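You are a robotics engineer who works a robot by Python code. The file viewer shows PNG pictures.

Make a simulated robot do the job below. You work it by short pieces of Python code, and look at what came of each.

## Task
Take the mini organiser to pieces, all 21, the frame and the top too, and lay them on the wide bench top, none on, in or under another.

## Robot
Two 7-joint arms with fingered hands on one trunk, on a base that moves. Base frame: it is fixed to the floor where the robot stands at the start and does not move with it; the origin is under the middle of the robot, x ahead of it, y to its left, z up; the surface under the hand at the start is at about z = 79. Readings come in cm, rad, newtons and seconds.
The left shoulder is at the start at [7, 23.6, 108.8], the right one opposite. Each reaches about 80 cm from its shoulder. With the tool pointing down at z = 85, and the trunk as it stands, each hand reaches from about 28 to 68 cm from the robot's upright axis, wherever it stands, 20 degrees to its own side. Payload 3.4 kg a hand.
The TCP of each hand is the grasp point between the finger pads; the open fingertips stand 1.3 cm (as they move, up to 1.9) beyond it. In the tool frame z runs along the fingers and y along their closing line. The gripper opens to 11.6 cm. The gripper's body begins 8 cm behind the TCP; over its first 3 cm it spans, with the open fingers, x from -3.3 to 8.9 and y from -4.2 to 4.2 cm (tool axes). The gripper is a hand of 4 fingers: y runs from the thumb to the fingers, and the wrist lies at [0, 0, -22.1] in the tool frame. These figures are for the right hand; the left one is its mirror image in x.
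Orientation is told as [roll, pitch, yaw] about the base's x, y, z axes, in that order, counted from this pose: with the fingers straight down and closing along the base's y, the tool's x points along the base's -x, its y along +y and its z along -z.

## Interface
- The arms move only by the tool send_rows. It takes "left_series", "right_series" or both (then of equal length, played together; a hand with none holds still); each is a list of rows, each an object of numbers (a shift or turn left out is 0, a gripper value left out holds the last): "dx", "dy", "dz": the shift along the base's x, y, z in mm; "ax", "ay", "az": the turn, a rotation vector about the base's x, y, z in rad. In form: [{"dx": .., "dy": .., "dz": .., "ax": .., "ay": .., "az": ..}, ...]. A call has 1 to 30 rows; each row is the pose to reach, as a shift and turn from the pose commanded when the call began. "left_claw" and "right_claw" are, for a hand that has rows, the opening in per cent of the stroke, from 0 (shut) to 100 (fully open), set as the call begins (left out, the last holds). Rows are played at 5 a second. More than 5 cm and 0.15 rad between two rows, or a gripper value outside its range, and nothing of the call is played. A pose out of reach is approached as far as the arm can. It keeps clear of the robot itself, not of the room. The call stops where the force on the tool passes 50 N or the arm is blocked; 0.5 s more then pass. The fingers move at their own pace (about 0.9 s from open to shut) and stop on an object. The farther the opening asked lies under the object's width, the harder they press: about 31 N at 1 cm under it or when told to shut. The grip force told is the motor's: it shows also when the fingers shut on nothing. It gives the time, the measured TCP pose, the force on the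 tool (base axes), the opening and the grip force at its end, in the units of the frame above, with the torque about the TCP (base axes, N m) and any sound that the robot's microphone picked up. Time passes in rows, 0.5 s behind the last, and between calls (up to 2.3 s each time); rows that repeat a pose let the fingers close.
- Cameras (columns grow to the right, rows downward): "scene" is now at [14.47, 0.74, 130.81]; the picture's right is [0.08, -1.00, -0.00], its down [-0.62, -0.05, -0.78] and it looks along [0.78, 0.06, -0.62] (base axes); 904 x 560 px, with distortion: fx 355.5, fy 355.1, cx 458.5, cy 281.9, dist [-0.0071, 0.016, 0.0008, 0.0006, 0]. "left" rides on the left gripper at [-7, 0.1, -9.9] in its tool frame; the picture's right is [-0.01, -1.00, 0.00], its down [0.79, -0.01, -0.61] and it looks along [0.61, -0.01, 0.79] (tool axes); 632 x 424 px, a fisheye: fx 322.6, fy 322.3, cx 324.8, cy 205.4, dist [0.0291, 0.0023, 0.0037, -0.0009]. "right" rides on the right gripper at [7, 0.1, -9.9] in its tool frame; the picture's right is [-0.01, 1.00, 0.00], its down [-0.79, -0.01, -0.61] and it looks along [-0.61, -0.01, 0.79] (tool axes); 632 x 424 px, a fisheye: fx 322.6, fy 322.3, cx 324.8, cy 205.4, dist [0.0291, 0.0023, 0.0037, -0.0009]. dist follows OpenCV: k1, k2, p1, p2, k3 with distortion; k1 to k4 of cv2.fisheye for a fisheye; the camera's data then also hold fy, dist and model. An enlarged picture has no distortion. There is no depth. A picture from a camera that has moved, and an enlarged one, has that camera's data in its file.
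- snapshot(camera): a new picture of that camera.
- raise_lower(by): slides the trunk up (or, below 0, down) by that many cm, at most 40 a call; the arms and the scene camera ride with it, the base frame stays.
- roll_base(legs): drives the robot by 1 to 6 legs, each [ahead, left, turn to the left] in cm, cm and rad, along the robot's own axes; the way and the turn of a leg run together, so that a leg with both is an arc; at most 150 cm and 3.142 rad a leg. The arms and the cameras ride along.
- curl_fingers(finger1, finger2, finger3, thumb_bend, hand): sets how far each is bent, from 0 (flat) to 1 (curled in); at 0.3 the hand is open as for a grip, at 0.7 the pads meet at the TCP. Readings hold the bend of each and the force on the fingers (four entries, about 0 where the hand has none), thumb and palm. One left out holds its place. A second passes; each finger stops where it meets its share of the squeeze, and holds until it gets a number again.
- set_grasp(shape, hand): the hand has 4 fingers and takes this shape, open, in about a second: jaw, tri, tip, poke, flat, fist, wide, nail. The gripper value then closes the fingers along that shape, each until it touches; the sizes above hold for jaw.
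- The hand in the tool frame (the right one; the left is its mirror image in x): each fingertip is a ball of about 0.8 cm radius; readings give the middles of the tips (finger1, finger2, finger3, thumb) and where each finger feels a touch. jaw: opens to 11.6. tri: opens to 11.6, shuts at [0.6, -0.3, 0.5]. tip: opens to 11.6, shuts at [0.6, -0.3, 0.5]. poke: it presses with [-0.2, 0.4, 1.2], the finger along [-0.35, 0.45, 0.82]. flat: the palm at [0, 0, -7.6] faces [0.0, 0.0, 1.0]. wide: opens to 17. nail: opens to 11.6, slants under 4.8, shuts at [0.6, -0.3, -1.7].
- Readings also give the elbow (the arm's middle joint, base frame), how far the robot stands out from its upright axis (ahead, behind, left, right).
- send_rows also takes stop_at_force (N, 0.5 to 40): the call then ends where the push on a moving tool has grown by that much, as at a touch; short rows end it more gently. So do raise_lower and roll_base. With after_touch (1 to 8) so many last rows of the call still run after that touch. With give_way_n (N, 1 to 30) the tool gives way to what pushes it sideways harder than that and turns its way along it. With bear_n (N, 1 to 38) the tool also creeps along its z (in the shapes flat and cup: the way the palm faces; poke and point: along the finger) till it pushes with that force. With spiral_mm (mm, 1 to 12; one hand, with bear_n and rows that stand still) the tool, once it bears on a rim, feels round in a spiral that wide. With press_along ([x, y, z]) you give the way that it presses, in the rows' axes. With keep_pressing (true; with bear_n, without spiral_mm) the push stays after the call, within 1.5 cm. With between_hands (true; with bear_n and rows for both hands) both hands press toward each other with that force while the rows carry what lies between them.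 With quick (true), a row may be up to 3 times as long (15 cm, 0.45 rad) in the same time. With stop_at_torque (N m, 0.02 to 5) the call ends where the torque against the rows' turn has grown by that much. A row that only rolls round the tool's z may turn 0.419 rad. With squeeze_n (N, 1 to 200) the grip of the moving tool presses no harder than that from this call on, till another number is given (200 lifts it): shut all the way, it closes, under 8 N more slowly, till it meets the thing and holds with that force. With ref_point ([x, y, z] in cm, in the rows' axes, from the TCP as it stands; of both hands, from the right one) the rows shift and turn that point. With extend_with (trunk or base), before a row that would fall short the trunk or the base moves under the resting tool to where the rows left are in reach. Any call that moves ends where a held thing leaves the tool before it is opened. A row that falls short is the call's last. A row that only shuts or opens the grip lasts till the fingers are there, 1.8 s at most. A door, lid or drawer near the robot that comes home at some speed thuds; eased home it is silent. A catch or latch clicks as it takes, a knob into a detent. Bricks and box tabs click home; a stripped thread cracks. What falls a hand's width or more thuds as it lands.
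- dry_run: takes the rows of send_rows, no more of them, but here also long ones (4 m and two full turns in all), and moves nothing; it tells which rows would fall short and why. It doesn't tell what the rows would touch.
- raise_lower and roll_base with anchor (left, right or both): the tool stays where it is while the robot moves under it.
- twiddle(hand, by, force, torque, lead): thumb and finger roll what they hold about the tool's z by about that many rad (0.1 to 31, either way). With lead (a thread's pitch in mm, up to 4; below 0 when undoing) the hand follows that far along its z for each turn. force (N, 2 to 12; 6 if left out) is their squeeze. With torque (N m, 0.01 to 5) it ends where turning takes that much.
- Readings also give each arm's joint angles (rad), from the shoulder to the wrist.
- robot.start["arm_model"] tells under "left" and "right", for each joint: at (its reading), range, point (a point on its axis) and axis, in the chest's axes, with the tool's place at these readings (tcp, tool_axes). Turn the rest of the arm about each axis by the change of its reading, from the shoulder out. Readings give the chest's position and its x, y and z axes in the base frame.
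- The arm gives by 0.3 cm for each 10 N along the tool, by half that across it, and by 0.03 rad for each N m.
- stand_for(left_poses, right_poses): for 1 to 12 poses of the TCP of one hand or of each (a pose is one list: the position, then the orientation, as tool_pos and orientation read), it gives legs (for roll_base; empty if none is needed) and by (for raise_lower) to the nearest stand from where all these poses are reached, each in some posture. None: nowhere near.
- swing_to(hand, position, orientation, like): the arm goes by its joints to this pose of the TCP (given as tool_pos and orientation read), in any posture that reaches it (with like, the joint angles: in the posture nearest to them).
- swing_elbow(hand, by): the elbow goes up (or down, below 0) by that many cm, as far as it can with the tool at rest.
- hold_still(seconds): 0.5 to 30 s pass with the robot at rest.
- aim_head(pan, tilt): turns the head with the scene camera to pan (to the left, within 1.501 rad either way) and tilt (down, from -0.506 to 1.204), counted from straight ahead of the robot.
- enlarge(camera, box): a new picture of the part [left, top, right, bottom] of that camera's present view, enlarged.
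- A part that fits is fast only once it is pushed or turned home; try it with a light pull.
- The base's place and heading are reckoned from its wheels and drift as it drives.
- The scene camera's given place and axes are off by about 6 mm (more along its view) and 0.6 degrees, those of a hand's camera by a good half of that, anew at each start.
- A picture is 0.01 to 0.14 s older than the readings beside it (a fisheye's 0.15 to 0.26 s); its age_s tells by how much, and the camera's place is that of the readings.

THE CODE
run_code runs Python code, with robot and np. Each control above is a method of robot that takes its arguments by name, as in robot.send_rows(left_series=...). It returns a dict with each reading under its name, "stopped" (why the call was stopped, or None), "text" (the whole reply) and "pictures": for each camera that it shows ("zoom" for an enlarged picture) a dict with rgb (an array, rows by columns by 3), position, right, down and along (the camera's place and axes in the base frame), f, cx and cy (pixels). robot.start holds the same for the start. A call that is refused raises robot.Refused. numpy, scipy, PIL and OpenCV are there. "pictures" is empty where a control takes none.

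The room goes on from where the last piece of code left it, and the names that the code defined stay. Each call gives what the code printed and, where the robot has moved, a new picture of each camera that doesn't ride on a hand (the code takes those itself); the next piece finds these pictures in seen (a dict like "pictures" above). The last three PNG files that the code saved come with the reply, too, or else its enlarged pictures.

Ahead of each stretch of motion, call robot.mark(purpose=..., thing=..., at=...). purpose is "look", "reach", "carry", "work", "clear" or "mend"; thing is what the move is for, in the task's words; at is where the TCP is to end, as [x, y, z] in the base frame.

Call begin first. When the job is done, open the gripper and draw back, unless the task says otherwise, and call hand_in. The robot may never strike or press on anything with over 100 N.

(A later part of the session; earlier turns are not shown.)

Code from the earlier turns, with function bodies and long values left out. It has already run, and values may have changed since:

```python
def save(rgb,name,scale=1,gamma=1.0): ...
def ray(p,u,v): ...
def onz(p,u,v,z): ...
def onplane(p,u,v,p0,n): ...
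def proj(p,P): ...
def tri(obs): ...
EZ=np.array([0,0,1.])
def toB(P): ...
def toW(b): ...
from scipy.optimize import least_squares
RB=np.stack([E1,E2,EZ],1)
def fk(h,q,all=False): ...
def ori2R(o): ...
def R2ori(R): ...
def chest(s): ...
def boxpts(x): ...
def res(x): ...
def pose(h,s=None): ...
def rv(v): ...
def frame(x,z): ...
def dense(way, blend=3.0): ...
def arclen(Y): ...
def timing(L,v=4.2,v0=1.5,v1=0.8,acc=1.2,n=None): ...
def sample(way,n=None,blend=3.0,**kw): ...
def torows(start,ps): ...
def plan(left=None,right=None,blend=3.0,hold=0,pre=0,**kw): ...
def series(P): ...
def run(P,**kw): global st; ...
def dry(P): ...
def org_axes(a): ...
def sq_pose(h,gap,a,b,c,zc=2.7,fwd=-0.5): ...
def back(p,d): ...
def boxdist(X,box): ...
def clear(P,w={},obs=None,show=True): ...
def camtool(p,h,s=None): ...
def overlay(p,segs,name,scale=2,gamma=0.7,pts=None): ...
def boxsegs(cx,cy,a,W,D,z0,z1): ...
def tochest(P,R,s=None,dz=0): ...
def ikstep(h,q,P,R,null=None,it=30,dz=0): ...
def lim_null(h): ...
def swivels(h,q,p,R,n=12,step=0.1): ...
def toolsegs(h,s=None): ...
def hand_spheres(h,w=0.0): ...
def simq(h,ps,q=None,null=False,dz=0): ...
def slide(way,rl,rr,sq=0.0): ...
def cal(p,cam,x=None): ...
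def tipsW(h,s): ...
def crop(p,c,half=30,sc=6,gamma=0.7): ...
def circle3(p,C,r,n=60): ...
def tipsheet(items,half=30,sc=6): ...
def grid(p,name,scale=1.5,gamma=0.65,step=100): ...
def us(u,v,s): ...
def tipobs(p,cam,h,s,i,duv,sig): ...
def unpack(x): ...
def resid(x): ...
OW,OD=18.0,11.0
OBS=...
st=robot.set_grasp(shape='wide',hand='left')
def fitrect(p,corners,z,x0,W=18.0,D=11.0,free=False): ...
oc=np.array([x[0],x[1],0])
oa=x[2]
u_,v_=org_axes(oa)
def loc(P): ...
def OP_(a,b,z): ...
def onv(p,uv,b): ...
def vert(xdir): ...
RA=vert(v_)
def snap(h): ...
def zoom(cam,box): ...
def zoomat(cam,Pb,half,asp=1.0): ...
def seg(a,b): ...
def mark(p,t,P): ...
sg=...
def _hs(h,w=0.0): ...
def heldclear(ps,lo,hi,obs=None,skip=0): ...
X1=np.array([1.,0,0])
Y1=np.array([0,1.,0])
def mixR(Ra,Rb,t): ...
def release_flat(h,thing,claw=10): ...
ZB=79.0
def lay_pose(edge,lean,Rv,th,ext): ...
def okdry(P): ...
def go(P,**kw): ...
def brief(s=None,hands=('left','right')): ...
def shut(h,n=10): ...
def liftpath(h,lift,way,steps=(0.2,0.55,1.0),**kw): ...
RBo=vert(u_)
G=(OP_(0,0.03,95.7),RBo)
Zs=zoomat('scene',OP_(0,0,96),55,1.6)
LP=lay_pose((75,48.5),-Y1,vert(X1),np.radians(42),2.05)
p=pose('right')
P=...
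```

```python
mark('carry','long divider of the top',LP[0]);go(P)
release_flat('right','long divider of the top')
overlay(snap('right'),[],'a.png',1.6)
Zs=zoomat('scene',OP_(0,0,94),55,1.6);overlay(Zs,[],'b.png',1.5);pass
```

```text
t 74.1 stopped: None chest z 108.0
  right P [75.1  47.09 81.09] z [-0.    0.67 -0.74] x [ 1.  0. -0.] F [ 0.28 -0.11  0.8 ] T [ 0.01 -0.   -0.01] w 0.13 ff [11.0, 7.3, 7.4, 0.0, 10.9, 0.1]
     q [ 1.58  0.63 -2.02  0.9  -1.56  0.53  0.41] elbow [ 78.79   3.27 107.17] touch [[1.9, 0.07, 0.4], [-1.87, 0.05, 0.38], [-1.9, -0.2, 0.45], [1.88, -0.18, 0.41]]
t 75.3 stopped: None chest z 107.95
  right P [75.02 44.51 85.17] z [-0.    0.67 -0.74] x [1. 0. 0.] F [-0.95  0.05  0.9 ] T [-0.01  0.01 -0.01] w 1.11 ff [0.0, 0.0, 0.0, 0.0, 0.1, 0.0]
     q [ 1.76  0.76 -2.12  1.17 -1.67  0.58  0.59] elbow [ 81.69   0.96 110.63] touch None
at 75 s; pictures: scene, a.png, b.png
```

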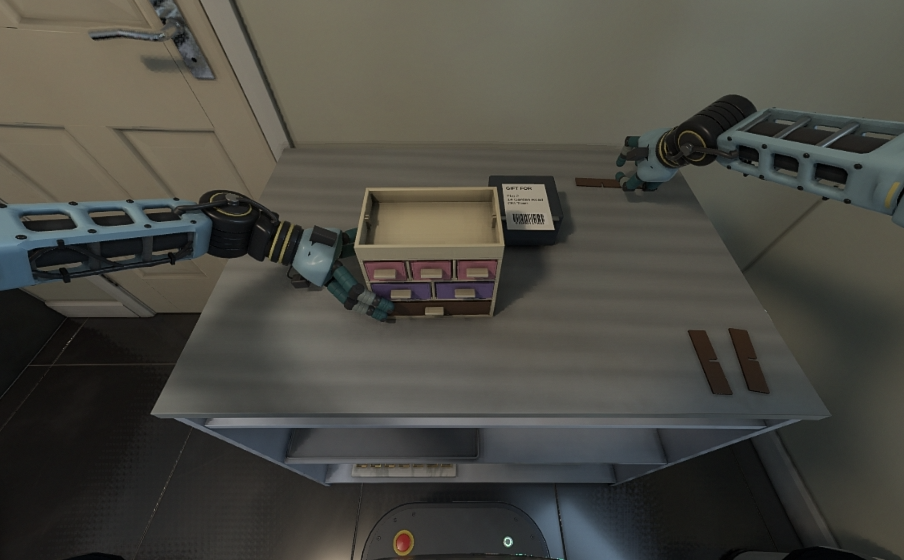

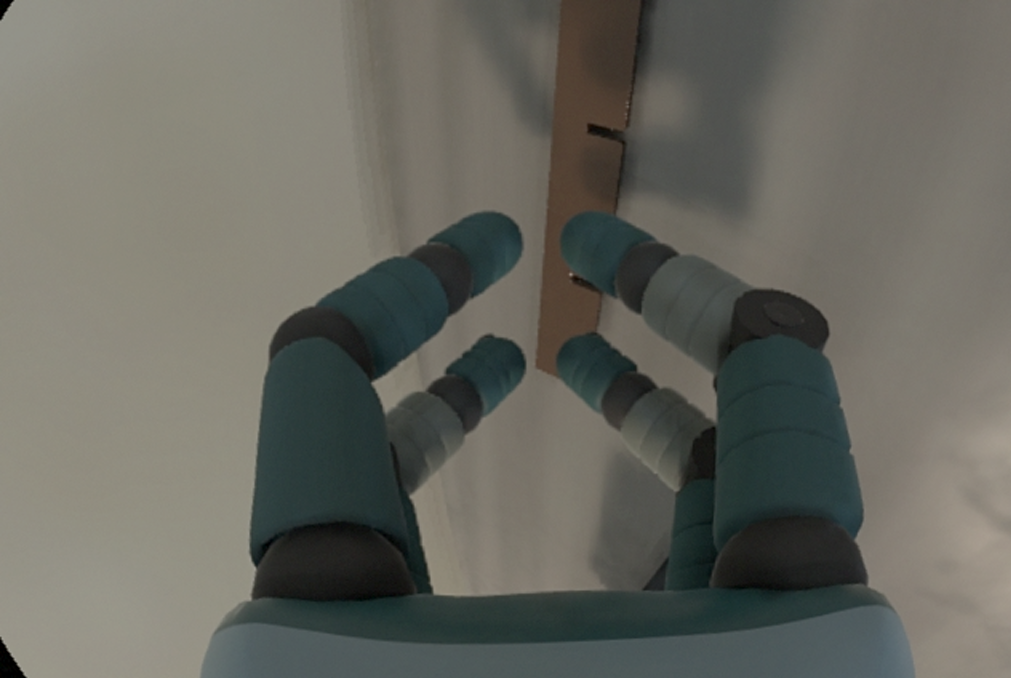

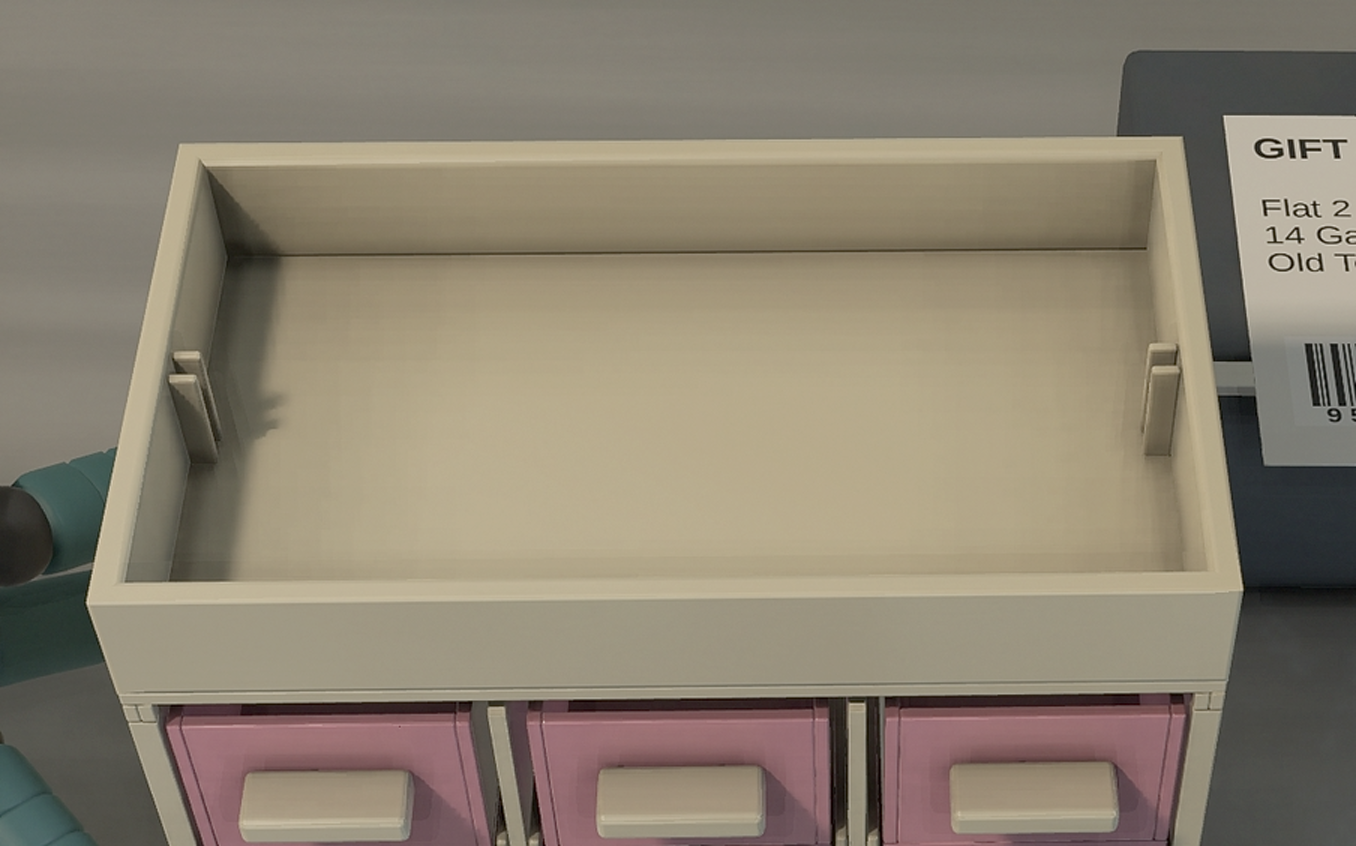

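```python
G=(OP_(0,-5.25,95.4),RBo);p=pose('right')
P=plan(right=[(np.array([66,33,97]),mixR(p[1],RBo,0.5)),(np.array([48,19,102.5]),RBo),(G[0]+EZ*6,RBo),G],blend=3,v1=0.5,acc=0.9)
clear({'right':P['right'][:-4]},{'right':2.5})
mark('reach','top of the organiser',G[0]);go(P,right_claw=22)
assert np.linalg.norm(pose('right')[0]-G[0])<0.4
shut('right',22);print(st['right_fingertips'])
mark('carry','top of the organiser',G[0]+EZ*2)
p=pose('right')
run({'right':[(p[0]+EZ*t,p[1]) for t in (0.3,0.6,1.0,1.4,1.9)]},stop_at_force=6)
print(st['left_force'])
Zs=zoomat('scene',OP_(0,0,92),62,1.6);overlay(Zs,[],'b.png',1.5);overlay(snap('right'),[],'a.png',1.6);pass
```

```text
clear {'right:bench': (4.6, 0), 'right:org': (3.63, 13), 'hands': (13.4, 13)}
t 80.2 stopped: None chest z 107.97
  right P [37.83 14.75 95.46] z [-0. -0. -1.] x [ 1.    0.03 -0.  ] F [-0.41  0.59  0.6 ] T [-0.03  0.    0.01] w 2.56 ff [0.1, 0.0, 0.1, 0.0, 0.0, 0.0]
     q [ 2.13  0.15 -1.89  1.56 -1.    1.39  1.24] elbow [ 65.89   3.27 121.84] touch None
t 82.0 stopped: None chest z 107.97
  right P [37.82 14.75 95.35] z [-0. -0. -1.] x [ 1.    0.03 -0.  ] F [ 1.46 -2.29  1.  ] T [-0.04  0.01 -0.03] w 0.17 ff [20.9, 20.5, 19.2, 0.0, 20.3, 0.0]
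     q [ 2.13  0.15 -1.89  1.56 -1.    1.38  1.24] elbow [ 65.98   3.16 121.67] touch [[1.95, 0.34, 0.39], [-1.91, 0.16, 0.57], [-1.91, -0.3, 0.4], [1.84, -0.15, 0.33]]
[[1.94, 0.72, 0.43], [-1.94, 0.73, 0.45], [-1.92, -0.8, 0.41], [1.89, -0.75, 0.43]]
t 83.5 stopped: None chest z 107.97
  right P [37.84 14.88 97.25] z [ 0. -0. -1.] x [1.   0.03 0.  ] F [-1.    0.18 -1.1 ] T [-0.09 -0.01 -0.01] w 0.17 ff [20.7, 20.3, 20.1, 0.1, 21.0, 0.1]
     q [ 2.15  0.15 -1.86  1.53 -0.98  1.43  1.23] elbow [ 65.97   2.98 122.23] touch [[1.9, 0.26, 0.44], [-1.91, 0.15, 0.5], [-1.82, -0.31, 0.41], [1.93, -0.2, 0.4]]
  >> heard: pop
[0.7, 1.1, 2.7]
at 83 s; pictures: scene, b.png, a.png
```

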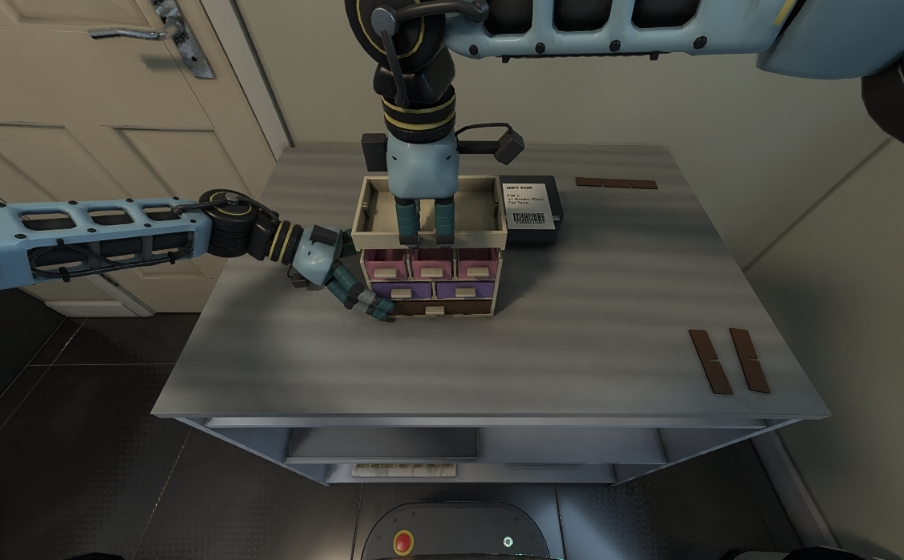

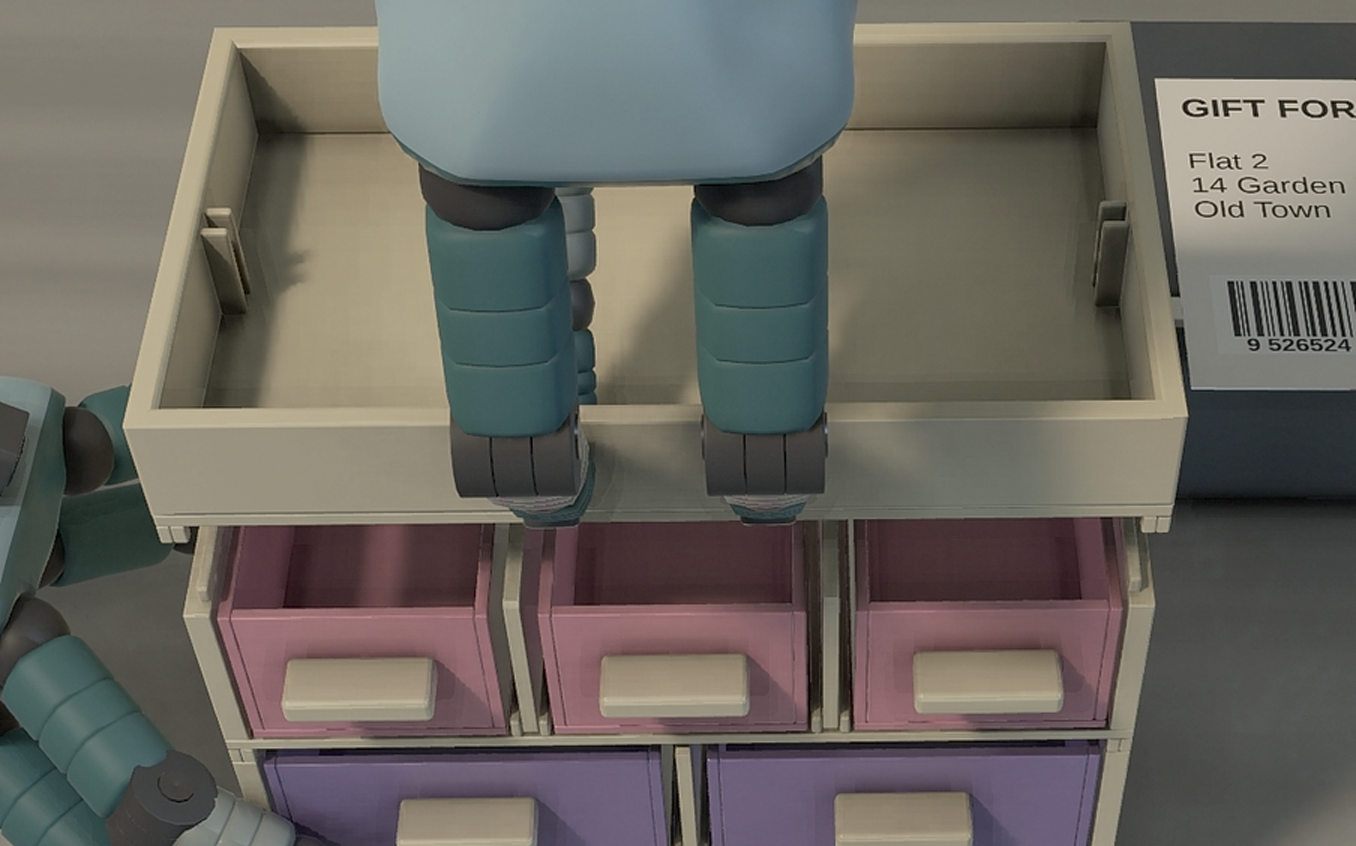

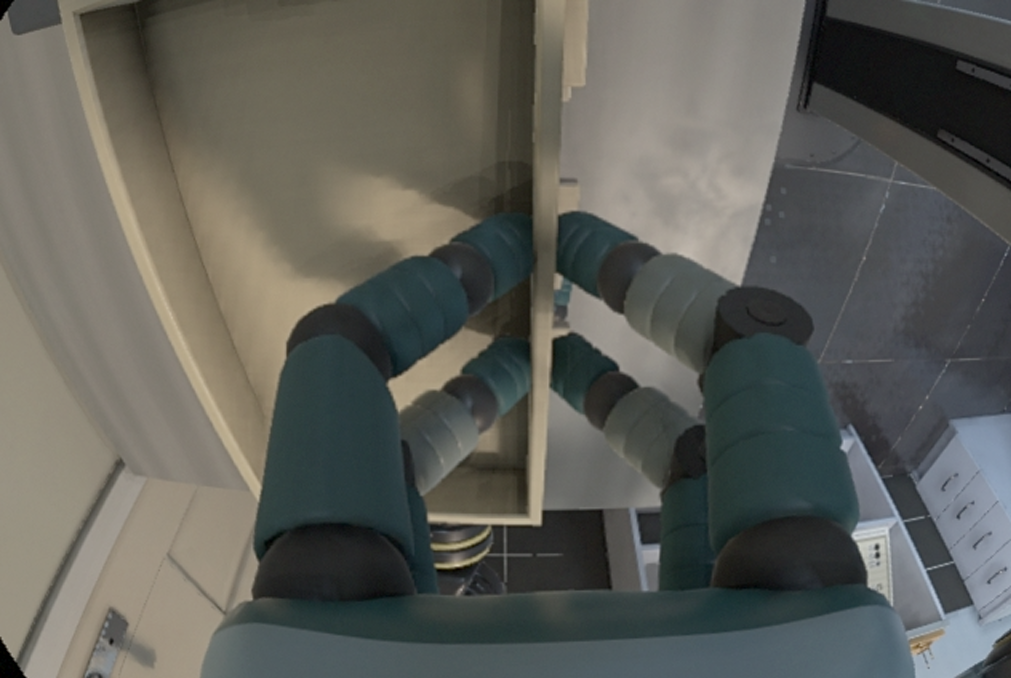

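```python
def fit6(p,obs,x0):
    def f(x): return np.concatenate([proj(p,toW(x[:3]+rv(x[3:])@np.array(X,float)))[0]-uv for X,uv in obs])
    o=least_squares(f,x0);print('fit6',o.x[:3],np.degrees(o.x[3:]),'res',np.abs(o.fun).max().round(2));return o.x
x=fit6(Zs,[((-9,5.5,0),us(215,28,1.5)),((9,5.5,0),us(1130,22,1.5)),((9,-5.5,0),us(1187,415,1.5)),((-9,-5.5,0),us(124,427,1.5)),((9,-5.5,-2.9),us(1170,531,1.5)),((-9,-5.5,-2.9),us(160,543,1.5))],[37.6,20,97.7,0,0,0])
p=pose('right');Rn=vert(X1)
LP=(np.array([75.5,30.3,ZB+2.45+0.7]),Rn)
P=plan(right=[(p[0]+np.array([1,0,3]),p[1]),(np.array([58,19,99]),Rn),(np.array([74,28.5,92]),Rn),(LP[0]+EZ*4,Rn),LP],blend=3,v=3.8,v1=0.6,v0=1.0,acc=0.8)
OBS['org']=(oc[0],oc[1],oa,OW,OD,ZB,93.4)
print(p[1][:,1])
clear(P,{'right':0});heldclear(P['right'],(-9,-10.75,-0.5),(9,0.25,2.45));print(okdry(P),len(P['right']))
```

```text
fit6 [37.68 20.07 97.66] [-1.28 -0.31  0.72] res 0.79
[ 0.03 -1.    0.  ]
clear {'right:bench': (1.7, 17), 'right:org': (3.7, 0), 'hands': (12.1, 0)}
held clear {'bench': (0.7, 17.0), 'printer': (4.7, 10.5), 'org': (2.67, 0.0)}
True 18
at 83 s; pictures: scene
```

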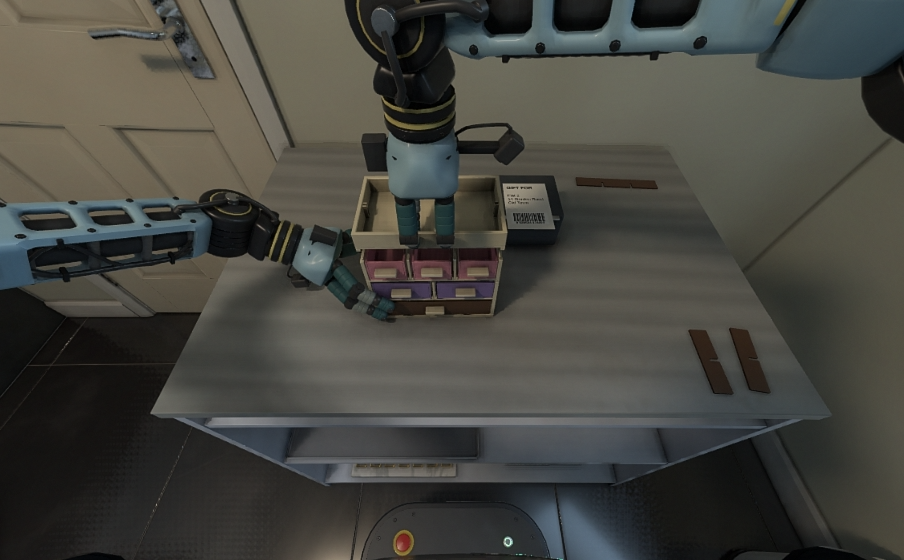

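```python
def touchdown(h,d=1.3,f=2.5):
    p=pose(h);n=int(np.ceil(d/0.25))
    run({h:[(p[0]-EZ*d*(i+1)/n,p[1]) for i in range(n)]},stop_at_force=f);print('touch height',pose(h)[0][2]-ZB)
def release_up(h,thing,claw=18,up=3.5):
    p=pose(h);mark('clear',thing,p[0]+EZ*up)
    return run({h:[(p[0]+EZ*up*t,p[1]) for t in (0.02,0.2,0.55,1.0)]},**{h+'_claw':claw})
mark('carry','top of the organiser',LP[0]);go(P)
touchdown('right')
if st['stopped']: release_up('right','top of the organiser')
Zs=zoomat('scene',OP_(0,0,90),62,1.6);overlay(Zs,[],'b.png',1.5);pass
```

```text
t 88.3 stopped: None chest z 107.77
  right P [75.47 30.21 82.19] z [ 0. -0. -1.] x [ 1.   -0.01  0.  ] F [-0.24  0.2  -1.  ] T [-0.08 -0.    0.03] w 0.17 ff [20.6, 20.1, 20.2, 0.0, 20.7, 0.0]
     q [ 1.82  0.75 -2.12  1.15 -1.24  1.3   0.31] elbow [ 81.78   0.72 111.78] touch [[1.92, 0.21, 0.39], [-1.86, 0.24, 0.49], [-1.86, -0.32, 0.45], [1.89, -0.24, 0.34]]
t 90.0 stopped: stopped in row 6 (right hand): the force on the tool changed by as much as was asked; the commanded pose now lies on the row's line, as far along as the tool got chest z 107.76
  right P [75.37 30.2  81.48] z [ 0.  0. -1.] x [ 1.   -0.01  0.  ] F [ 0.15  0.37 -0.7 ] T [0.02 0.03 0.03] w 0.18 ff [20.5, 21.2, 21.2, 0.0, 20.4, 0.0]
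     q [ 1.8   0.75 -2.12  1.15 -1.25  1.29  0.31] elbow [ 81.51   1.15 111.37] touch [[1.96, 0.24, 0.44], [-1.91, 0.17, 0.51], [-1.77, -0.38, 0.39], [1.81, -0.29, 0.39]]
  >> stopped in row 6 (right hand): the force on the tool changed by as much as was asked; the commanded pose now lies on the row's line, as far along as the tool got
touch height 2.480000000000004
t 91.9 stopped: None chest z 107.77
  right P [75.42 30.19 85.13] z [ 0.  0. -1.] x [ 1.   -0.01  0.  ] F [-0.59 -0.95 -0.4 ] T [ 0.02 -0.03 -0.03] w 2.31 ff [0.1, 0.1, 0.0, 0.1, 0.0, 0.0]
     q [ 1.86  0.76 -2.1   1.16 -1.24  1.36  0.31] elbow [ 81.9    0.65 112.55] touch None
at 92 s; pictures: scene, b.png
```

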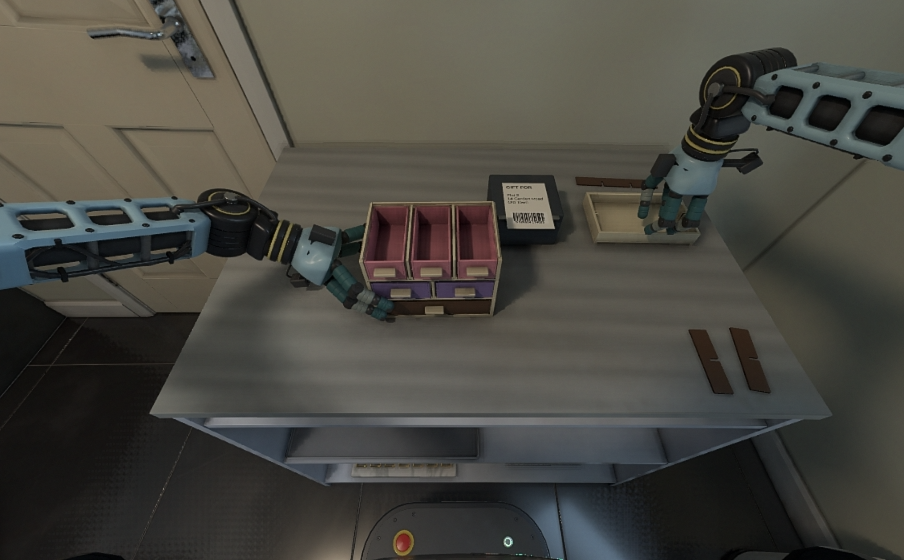

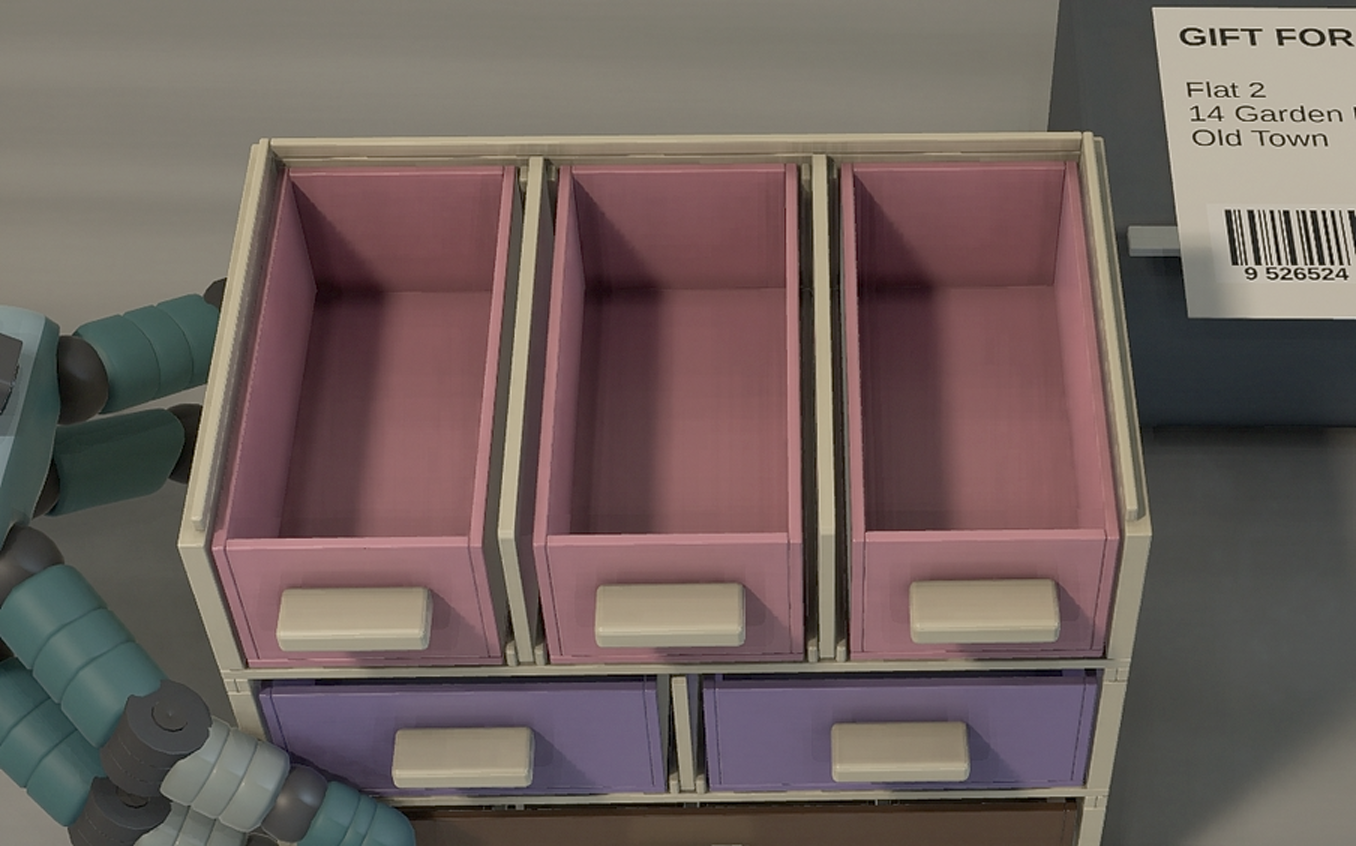

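```python
U=lambda u,v: us(u,v,1.5)
print('storey front corners',onv(Zs,U(179,546),-5.5),onv(Zs,U(1152,533),-5.5))
print('back top',loc(onz(Zs,*U(262,139),93.4)),loc(onz(Zs,*U(1092,132),93.4)), loc(onz(Zs,*U(680,141),93.4)))
for n,uv in dict(L0=(213,549),L1=(484,546),M0=(534,546),M1=(802,542),R0=(851,541),R1=(1117,538),Rin0=(865,531),Rin1=(1105,529)).items(): print(n,loc(onz(Zs,*U(*uv),92.8)),onv(Zs,U(*uv),-5.4))
print('drawer bottoms',onv(Zs,U(852,660),-5.4),onv(Zs,U(1104,657),-5.4),'back top',loc(onz(Zs,*U(960,163),92.8)))
print('handle root',onv(Zs,U(912,582),-5.4),onv(Zs,U(1056,580),-5.4))
for zz in (91.3,91.5): print('handle tip',loc(onz(Zs,*U(913,620),zz)),loc(onz(Zs,*U(1058,618),zz)))
for n,uv in dict(p1f=(506,540),p1b=(537,156),p2f=(826,533),p2b=(820,155)).items(): print(n,loc(onz(Zs,*U(*uv),93.1)),onv(Zs,U(*uv),-5.4))
print('part bottom',onv(Zs,U(826,660),-5.4))
```

```text
storey front corners [-8.96 -5.5  92.89] [ 9.02 -5.5  92.74]
back top [-8.53  5.03 93.4 ] [ 8.79  4.89 93.4 ] [ 0.16  4.79 93.4 ]
L0 [-8.36 -5.52 92.8 ] [-8.4  -5.4  92.66]
L1 [-3.38 -5.56 92.8 ] [-3.41 -5.4  92.6 ]
M0 [-2.46 -5.59 92.8 ] [-2.49 -5.4  92.58]
M1 [ 2.49 -5.61 92.8 ] [ 2.5  -5.4  92.55]
R0 [ 3.4  -5.61 92.8 ] [ 3.41 -5.4  92.55]
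R1 [ 8.35 -5.65 92.8 ] [ 8.4  -5.4  92.49]
Rin0 [ 3.67 -5.37 92.8 ] [ 3.67 -5.4  92.83]
Rin1 [ 8.14 -5.43 92.8 ] [ 8.15 -5.4  92.76]
drawer bottoms [ 3.46 -5.4  88.84] [ 8.51 -5.4  88.77] back top [ 6.03  4.67 92.8 ]
handle root [ 4.59 -5.4  91.29] [ 7.35 -5.4  91.27]
handle tip [ 4.56 -6.33 91.3 ] [ 7.31 -6.34 91.3 ]
handle tip [ 4.55 -6.48 91.5 ] [ 7.28 -6.5  91.5 ]
p1f [-2.94 -5.68 93.1 ] [-2.99 -5.4  92.76]
p1b [-2.84  4.73 93.1 ] [ -1.53  -5.4  102.01]
p2f [ 2.94 -5.65 93.1 ] [ 2.94 -5.4  92.8 ]
p2b [ 3.07  4.64 93.1 ] [  2.84  -5.4  101.95]
part bottom [ 2.95 -5.4  88.86]
at 92 s; pictures: none, as the robot has not moved
```

```python
G=(OP_(5.9+0.75+1.9,-5.38,92.72),RBo);p=pose('right')
P=plan(right=[(np.array([70,26,94]),p[1]),(np.array([54,17,99]),RBo),(G[0]+EZ*6,RBo),(G[0]+EZ*2.6,RBo)],blend=3,v1=0.6,acc=0.9)
OBS['top']=(75.5,35.5,0,18,11,ZB,82)
clear(P,{'right':2.2})
mark('reach','right pink drawer',G[0]);go(P,right_claw=19)
def drawersegs(uc,w,z0,z1): 
    c=OP_(uc,-0.4,0);return boxsegs(c[0],c[1],oa,w,10.2,z0,z1)
sg=drawersegs(5.9,5,88.85,92.7)+[seg((4.5,-5.5,91.35),(4.5,-6.7,91.35)),seg((7.3,-5.5,91.35),(7.3,-6.7,91.35)),seg((4.5,-6.7,91.35),(7.3,-6.7,91.35)),seg((9,-5.5,92.9),(9,5.5,92.9))]
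overlay(snap('right'),sg,'a.png',pts=tipsW('right',st))
Zs=zoomat('scene',OP_(6,-4,93),40,1.6);overlay(Zs,sg,'b.png',1.3,pts=tipsW('right',st));pass
```

```text
clear {'right:org': (0.47, 13), 'right:top': (3.16, 0), 'hands': (14.9, 13)}
t 95.3 stopped: None chest z 107.82
  right P [46.33 14.78 95.23] z [-0. -0. -1.] x [ 1.    0.02 -0.  ] F [ 0.02 -0.22 -0.2 ] T [-0.01  0.04  0.  ] w 2.33 ff [0.1, 0.0, 0.1, 0.0, 0.0, 0.0]
     q [ 2.15  0.43 -1.92  1.79 -1.07  1.4   1.19] elbow [ 73.66   1.87 121.43] touch None
at 95 s; pictures: scene, a.png, b.png
```

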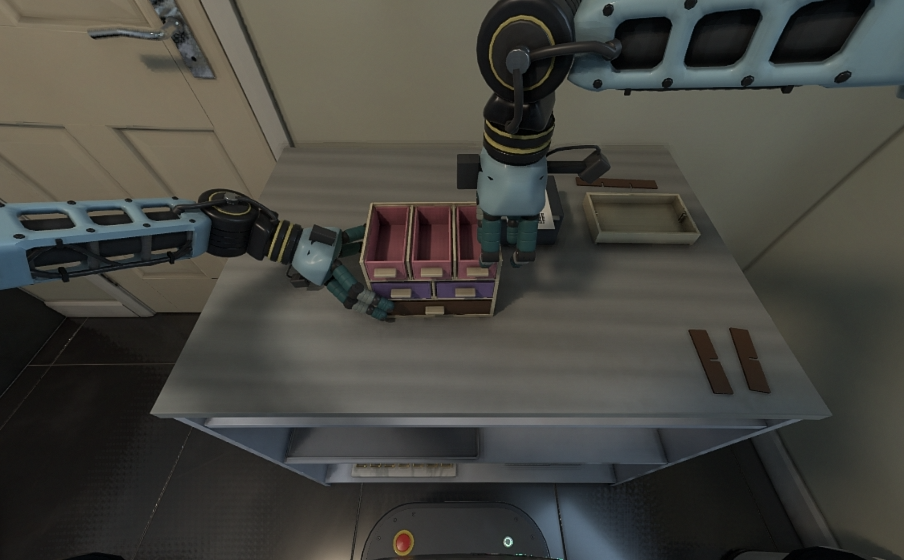

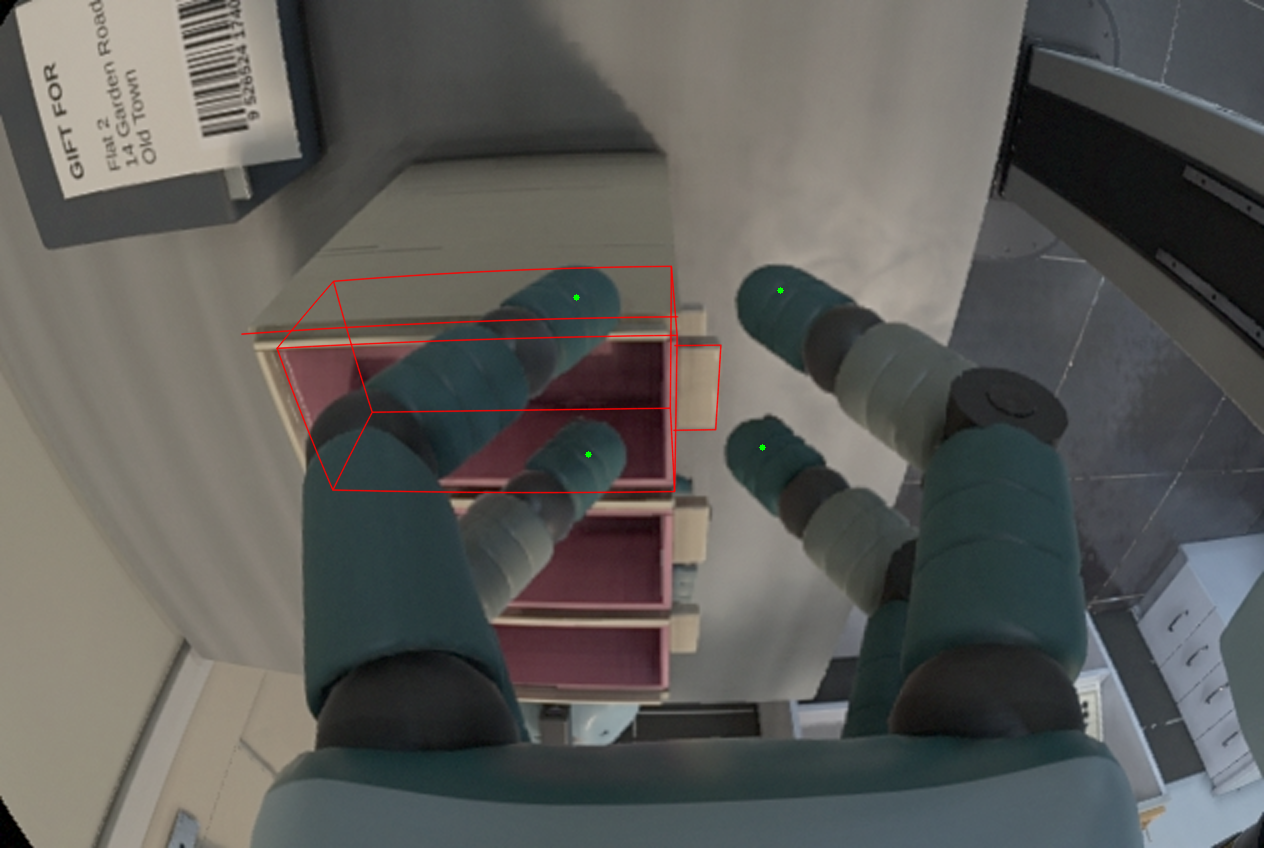

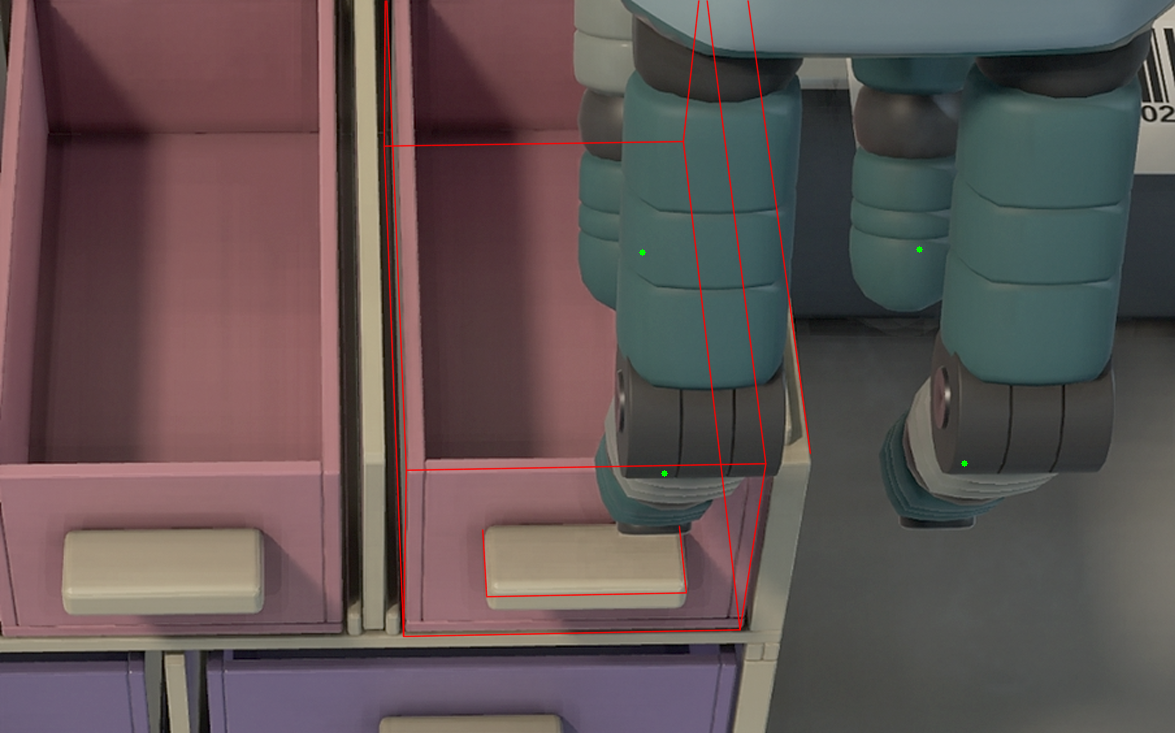

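```python
G=(OP_(5.9+0.75+1.9,-5.38,92.55),RBo)
run(plan(right=[G],v=1.0,v0=0.8,v1=0.4),stop_at_force=3)
assert st['stopped'] is None
shut('right',20);print(st['right_fingertips'])
p=pose('right');mark('carry','right pink drawer',p[0]+EZ*6)
run({'right':[(p[0]+EZ*t,p[1]) for t in (0.4,1.2,2.4,3.8,5.2,6.2)]})
overlay(snap('right'),[],'a.png',1.6)
Zs=zoomat('scene',OP_(6,0,96),55,1.6);overlay(Zs,[],'b.png',1.5);pass
```

```text
t 97.5 stopped: None chest z 107.82
  right P [46.18 14.94 92.58] z [-0. -0. -1.] x [ 1.    0.02 -0.  ] F [-0.32  0.56 -0.1 ] T [-0.04 -0.02 -0.03] w 2.35 ff [0.0, 0.1, 0.1, 0.0, 0.0, 0.1]
     q [ 2.11  0.43 -1.95  1.81 -1.12  1.34  1.21] elbow [ 73.96   2.11 120.23] touch None
t 99.4 stopped: None chest z 107.82
  right P [46.2  15.03 92.42] z [-0. -0. -1.] x [ 1.    0.02 -0.  ] F [-0.15 -0.37 -1.  ] T [-0.01 -0.02 -0.02] w 0.15 ff [0.0, 16.4, 14.9, 0.0, 0.1, 0.0]
     q [ 2.11  0.43 -1.95  1.81 -1.12  1.34  1.21] elbow [ 73.96   2.11 120.23] touch [None, [-1.86, 1.43, 1.08], [-1.96, 0.53, 0.34], None]
[[1.91, 0.39, 0.47], [-1.96, 1.52, 0.31], [-1.94, 0.16, 0.11], [1.86, -0.64, 0.44]]
t 101.1 stopped: None chest z 107.83
  right P [46.23 14.97 98.75] z [-0. -0. -1.] x [ 1.    0.02 -0.  ] F [ 0.19 -0.07 -0.6 ] T [-0.02 -0.   -0.03] w 0.14 ff [0.0, 18.7, 16.5, 0.0, 0.0, 0.0]
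     q [ 2.2   0.43 -1.88  1.74 -1.01  1.47  1.16] elbow [ 73.78   1.05 122.83] touch [None, [-1.97, 1.49, 1.09], [-1.88, 0.51, 0.42], None]
at 101 s; pictures: scene, a.png, b.png
```

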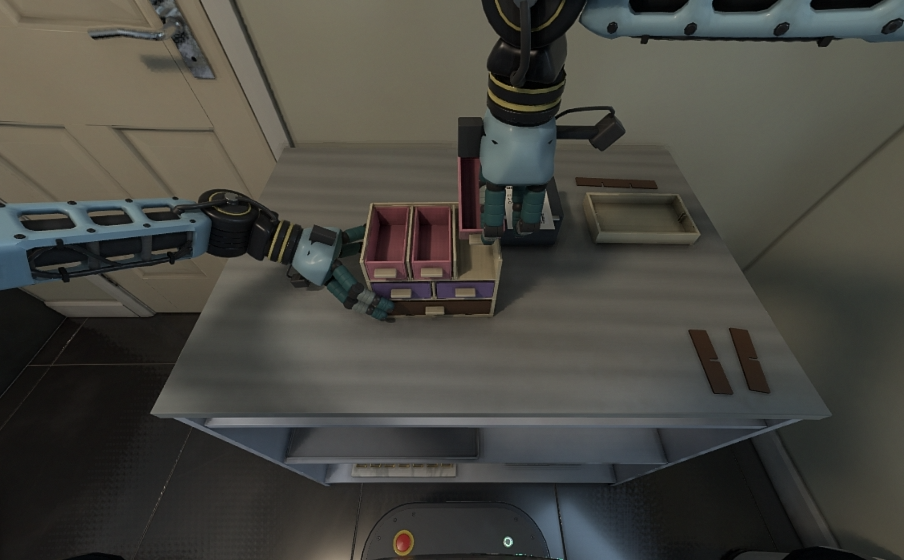

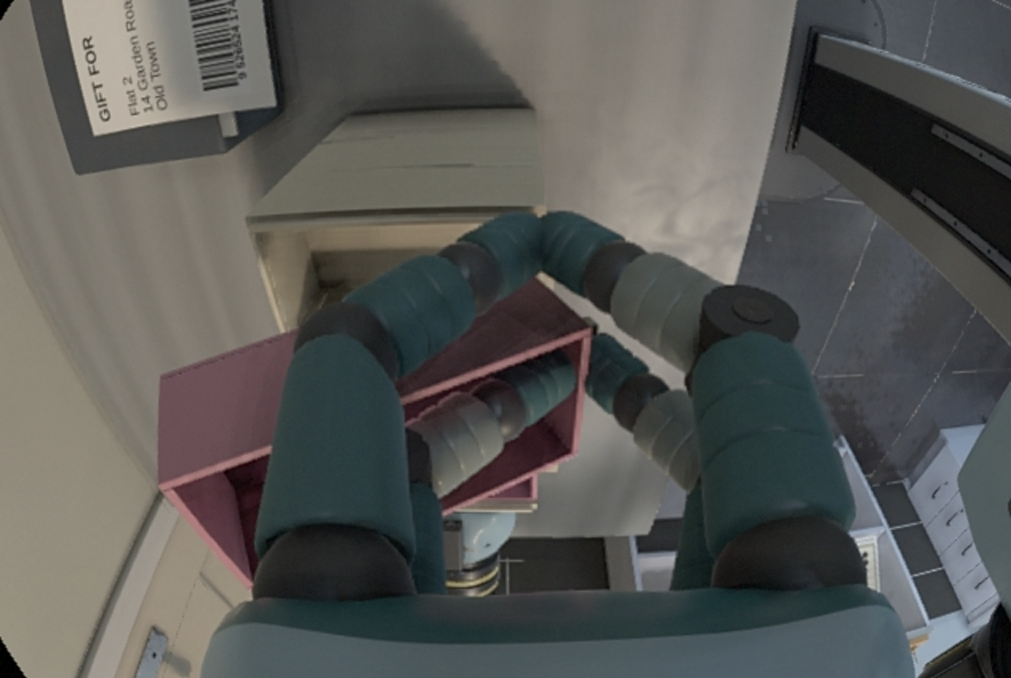

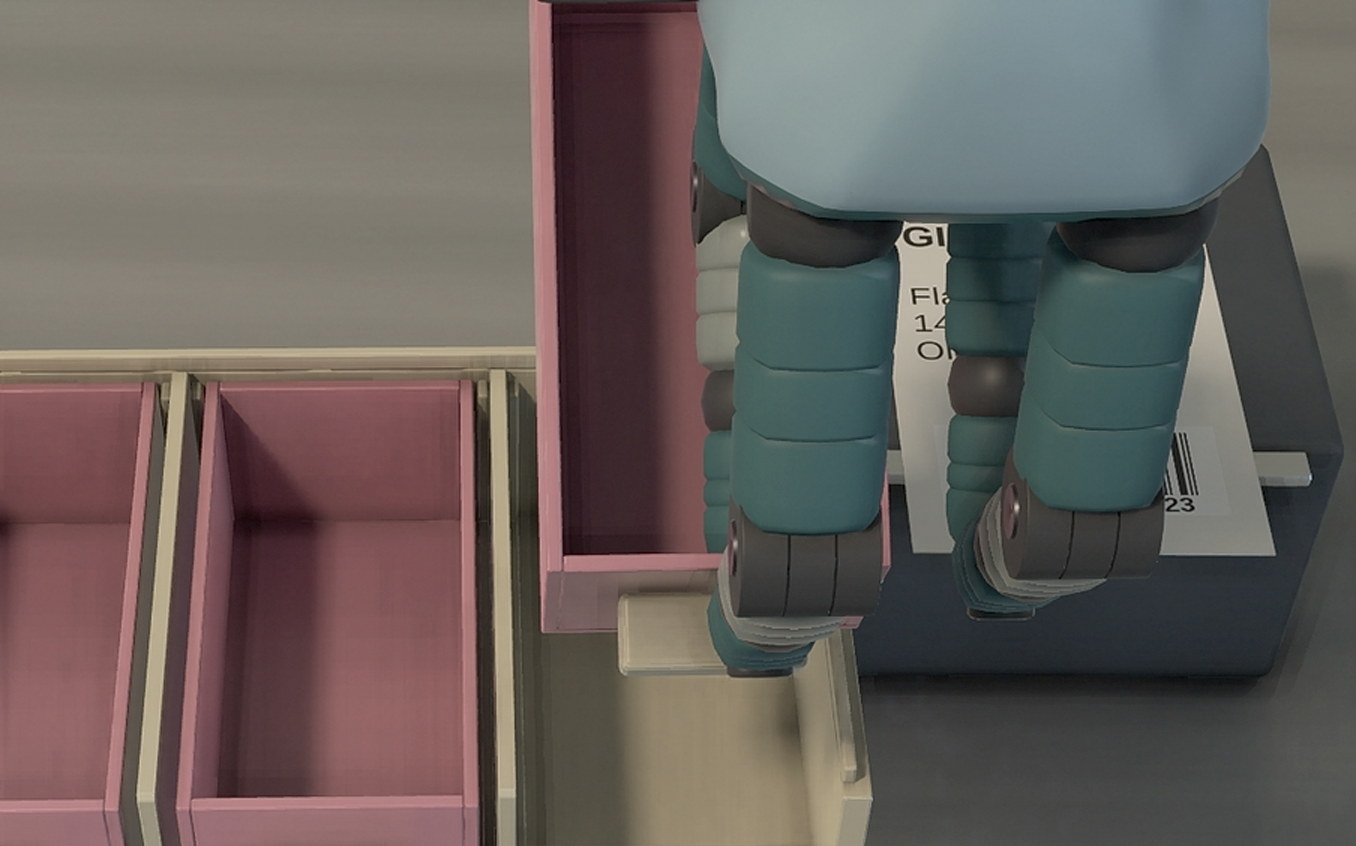

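```python
def fitmulti(obs,x0):
    def f(x): return np.concatenate([(proj(p,toW(x[:3]+rv(x[3:])@np.array(X,float)))[0]-uv)*w for p,X,uv,w in obs])
    o=least_squares(f,x0);print('fit',o.x[:3],np.degrees(o.x[3:]),'res',o.fun.round(1));return o.x[:3],rv(o.x[3:])
Rp=snap('right')
# drawer frame: origin at the middle of the front wall's outer top edge
ob_=[(Rp,(2.5,0,0),us(590,328,1.6),1),(Rp,(2.5,10.2,0),us(161,489,1.6),1),(Rp,(2.5,10.2,-3.85),us(161,375,1.6),1),(Rp,(-2.5,0,0),us(577,456,1.6),1),
     (Zs,(-2.5,0,0),us(548,572,1.5),0.5),(Zs,(2.5,0,0),us(890,568,1.5),0.5),(Zs,(-2.5,0,-3.85),us(541,632,1.5),0.5)]
Do,DR=fitmulti(ob_,[43.5,14,99,0.3,0,0])
p=pose('right')
def place_for(p,Do,DR,To,TR=np.eye(3)):
    M=TR@DR.T;return (np.array(To,float)+M@(p[0]-Do),M@p[1])
LP=place_for(p,Do,DR,[76.8,15.6,ZB+3.85+0.7]);print(LP)
P=plan(right=[(p[0]+np.array([4,0,0.5]),p[1]),(LP[0]+np.array([-4,0,8]),LP[1]),(LP[0]+EZ*3,LP[1]),LP],blend=3,v=3.8,v1=0.6,v0=1.0,acc=0.8)
def objclear(ps,p,Do,DR,lo,hi,**kw):
    # object box in its own frame, carried with the tool
    return heldclear([(a+R@p[1].T@(Do-p[0]),R@p[1].T@DR) for a,R in ps],lo,hi,**kw)
clear(P);objclear(P['right'],p,Do,DR,(-2.5,-1.2,-3.85),(2.5,10.2,0));print(okdry(P))
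```

```text
fit [43.74 13.85 99.09] [30.62 -0.36  1.13] res [ 0.9 -1.8  2.9 -0.2  1.  -0.5  0.1 -1.5 -0.9 -1.9 -0.1 -2.7  0.1 -2.3]
(array([79.3 , 16.34, 82.69]), array([[ 1.  ,  0.01, -0.02],
       [-0.  , -0.86, -0.51],
       [-0.02,  0.51, -0.86]]))
clear {'right:bench': (1.73, 14), 'right:org': (4.07, 0), 'hands': (18.2, 0)}
held clear {'bench': (0.7, 14.0), 'org': (1.64, 2.0), 'top': (4.2, 13.0)}
True
at 101 s; pictures: scene
```

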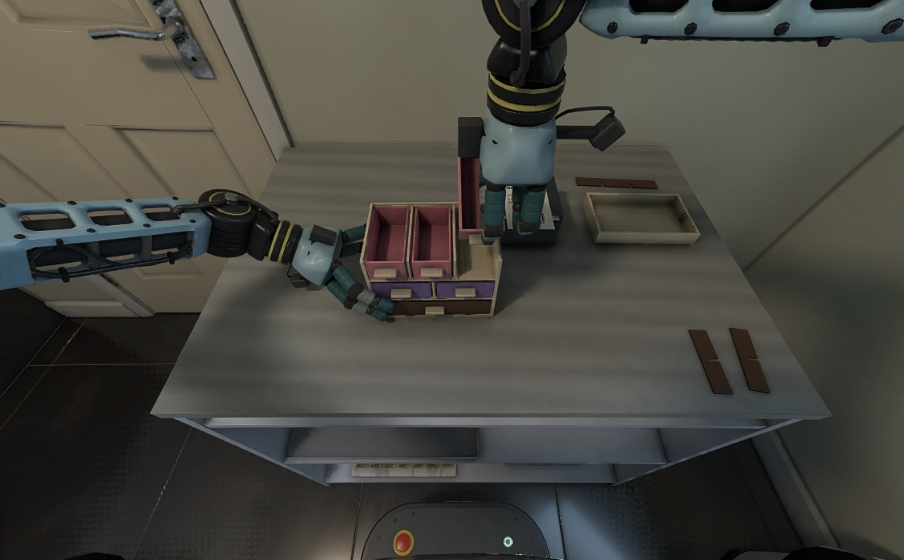

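```python
mark('carry','right pink drawer',LP[0]);go(P)
touchdown('right',d=1.4,f=2.0)
overlay(snap('right'),[],'a.png',1.6)
Zs=zoomat('scene',np.array([77,20,82]),45,1.6);overlay(Zs,boxsegs(76.8,20.7,0,5,10.2,ZB,ZB+3.85),'b.png',1.2);pass
```

```text
t 105.1 stopped: None chest z 107.8
  right P [79.49 16.31 82.54] z [-0.01 -0.51 -0.86] x [ 1.    0.01 -0.01] F [ 0.32 -1.09 -0.6 ] T [-0.02 -0.01  0.01] w 0.11 ff [0.1, 18.9, 16.9, 0.0, 0.0, 0.1]
     q [ 1.81  0.89 -2.17  1.24 -1.14  1.75  0.24] elbow [ 84.45  -1.46 110.87] touch [None, [-1.88, 1.53, 1.15], [-1.85, 0.55, 0.39], None]
t 106.9 stopped: stopped in row 6 (right hand): the force on the tool changed by as much as was asked; the commanded pose now lies on the row's line, as far along as the tool got chest z 107.8
  right P [79.32 16.29 81.81] z [-0.01 -0.51 -0.86] x [ 1.    0.01 -0.01] F [-0.98 -0.04 -0.9 ] T [0. 0. 0.] w 0.08 ff [0.0, 19.3, 17.0, 0.0, 0.0, 0.1]
     q [ 1.79  0.88 -2.17  1.23 -1.14  1.74  0.23] elbow [ 83.81  -1.02 110.25] touch [None, [-1.78, 1.47, 1.12], [-1.91, 0.5, 0.46], None]
  >> stopped in row 6 (right hand): the force on the tool changed by as much as was asked; the commanded pose now lies on the row's line, as far along as the tool got
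touch height 2.8100000000000023
at 107 s; pictures: scene, a.png, b.png
```

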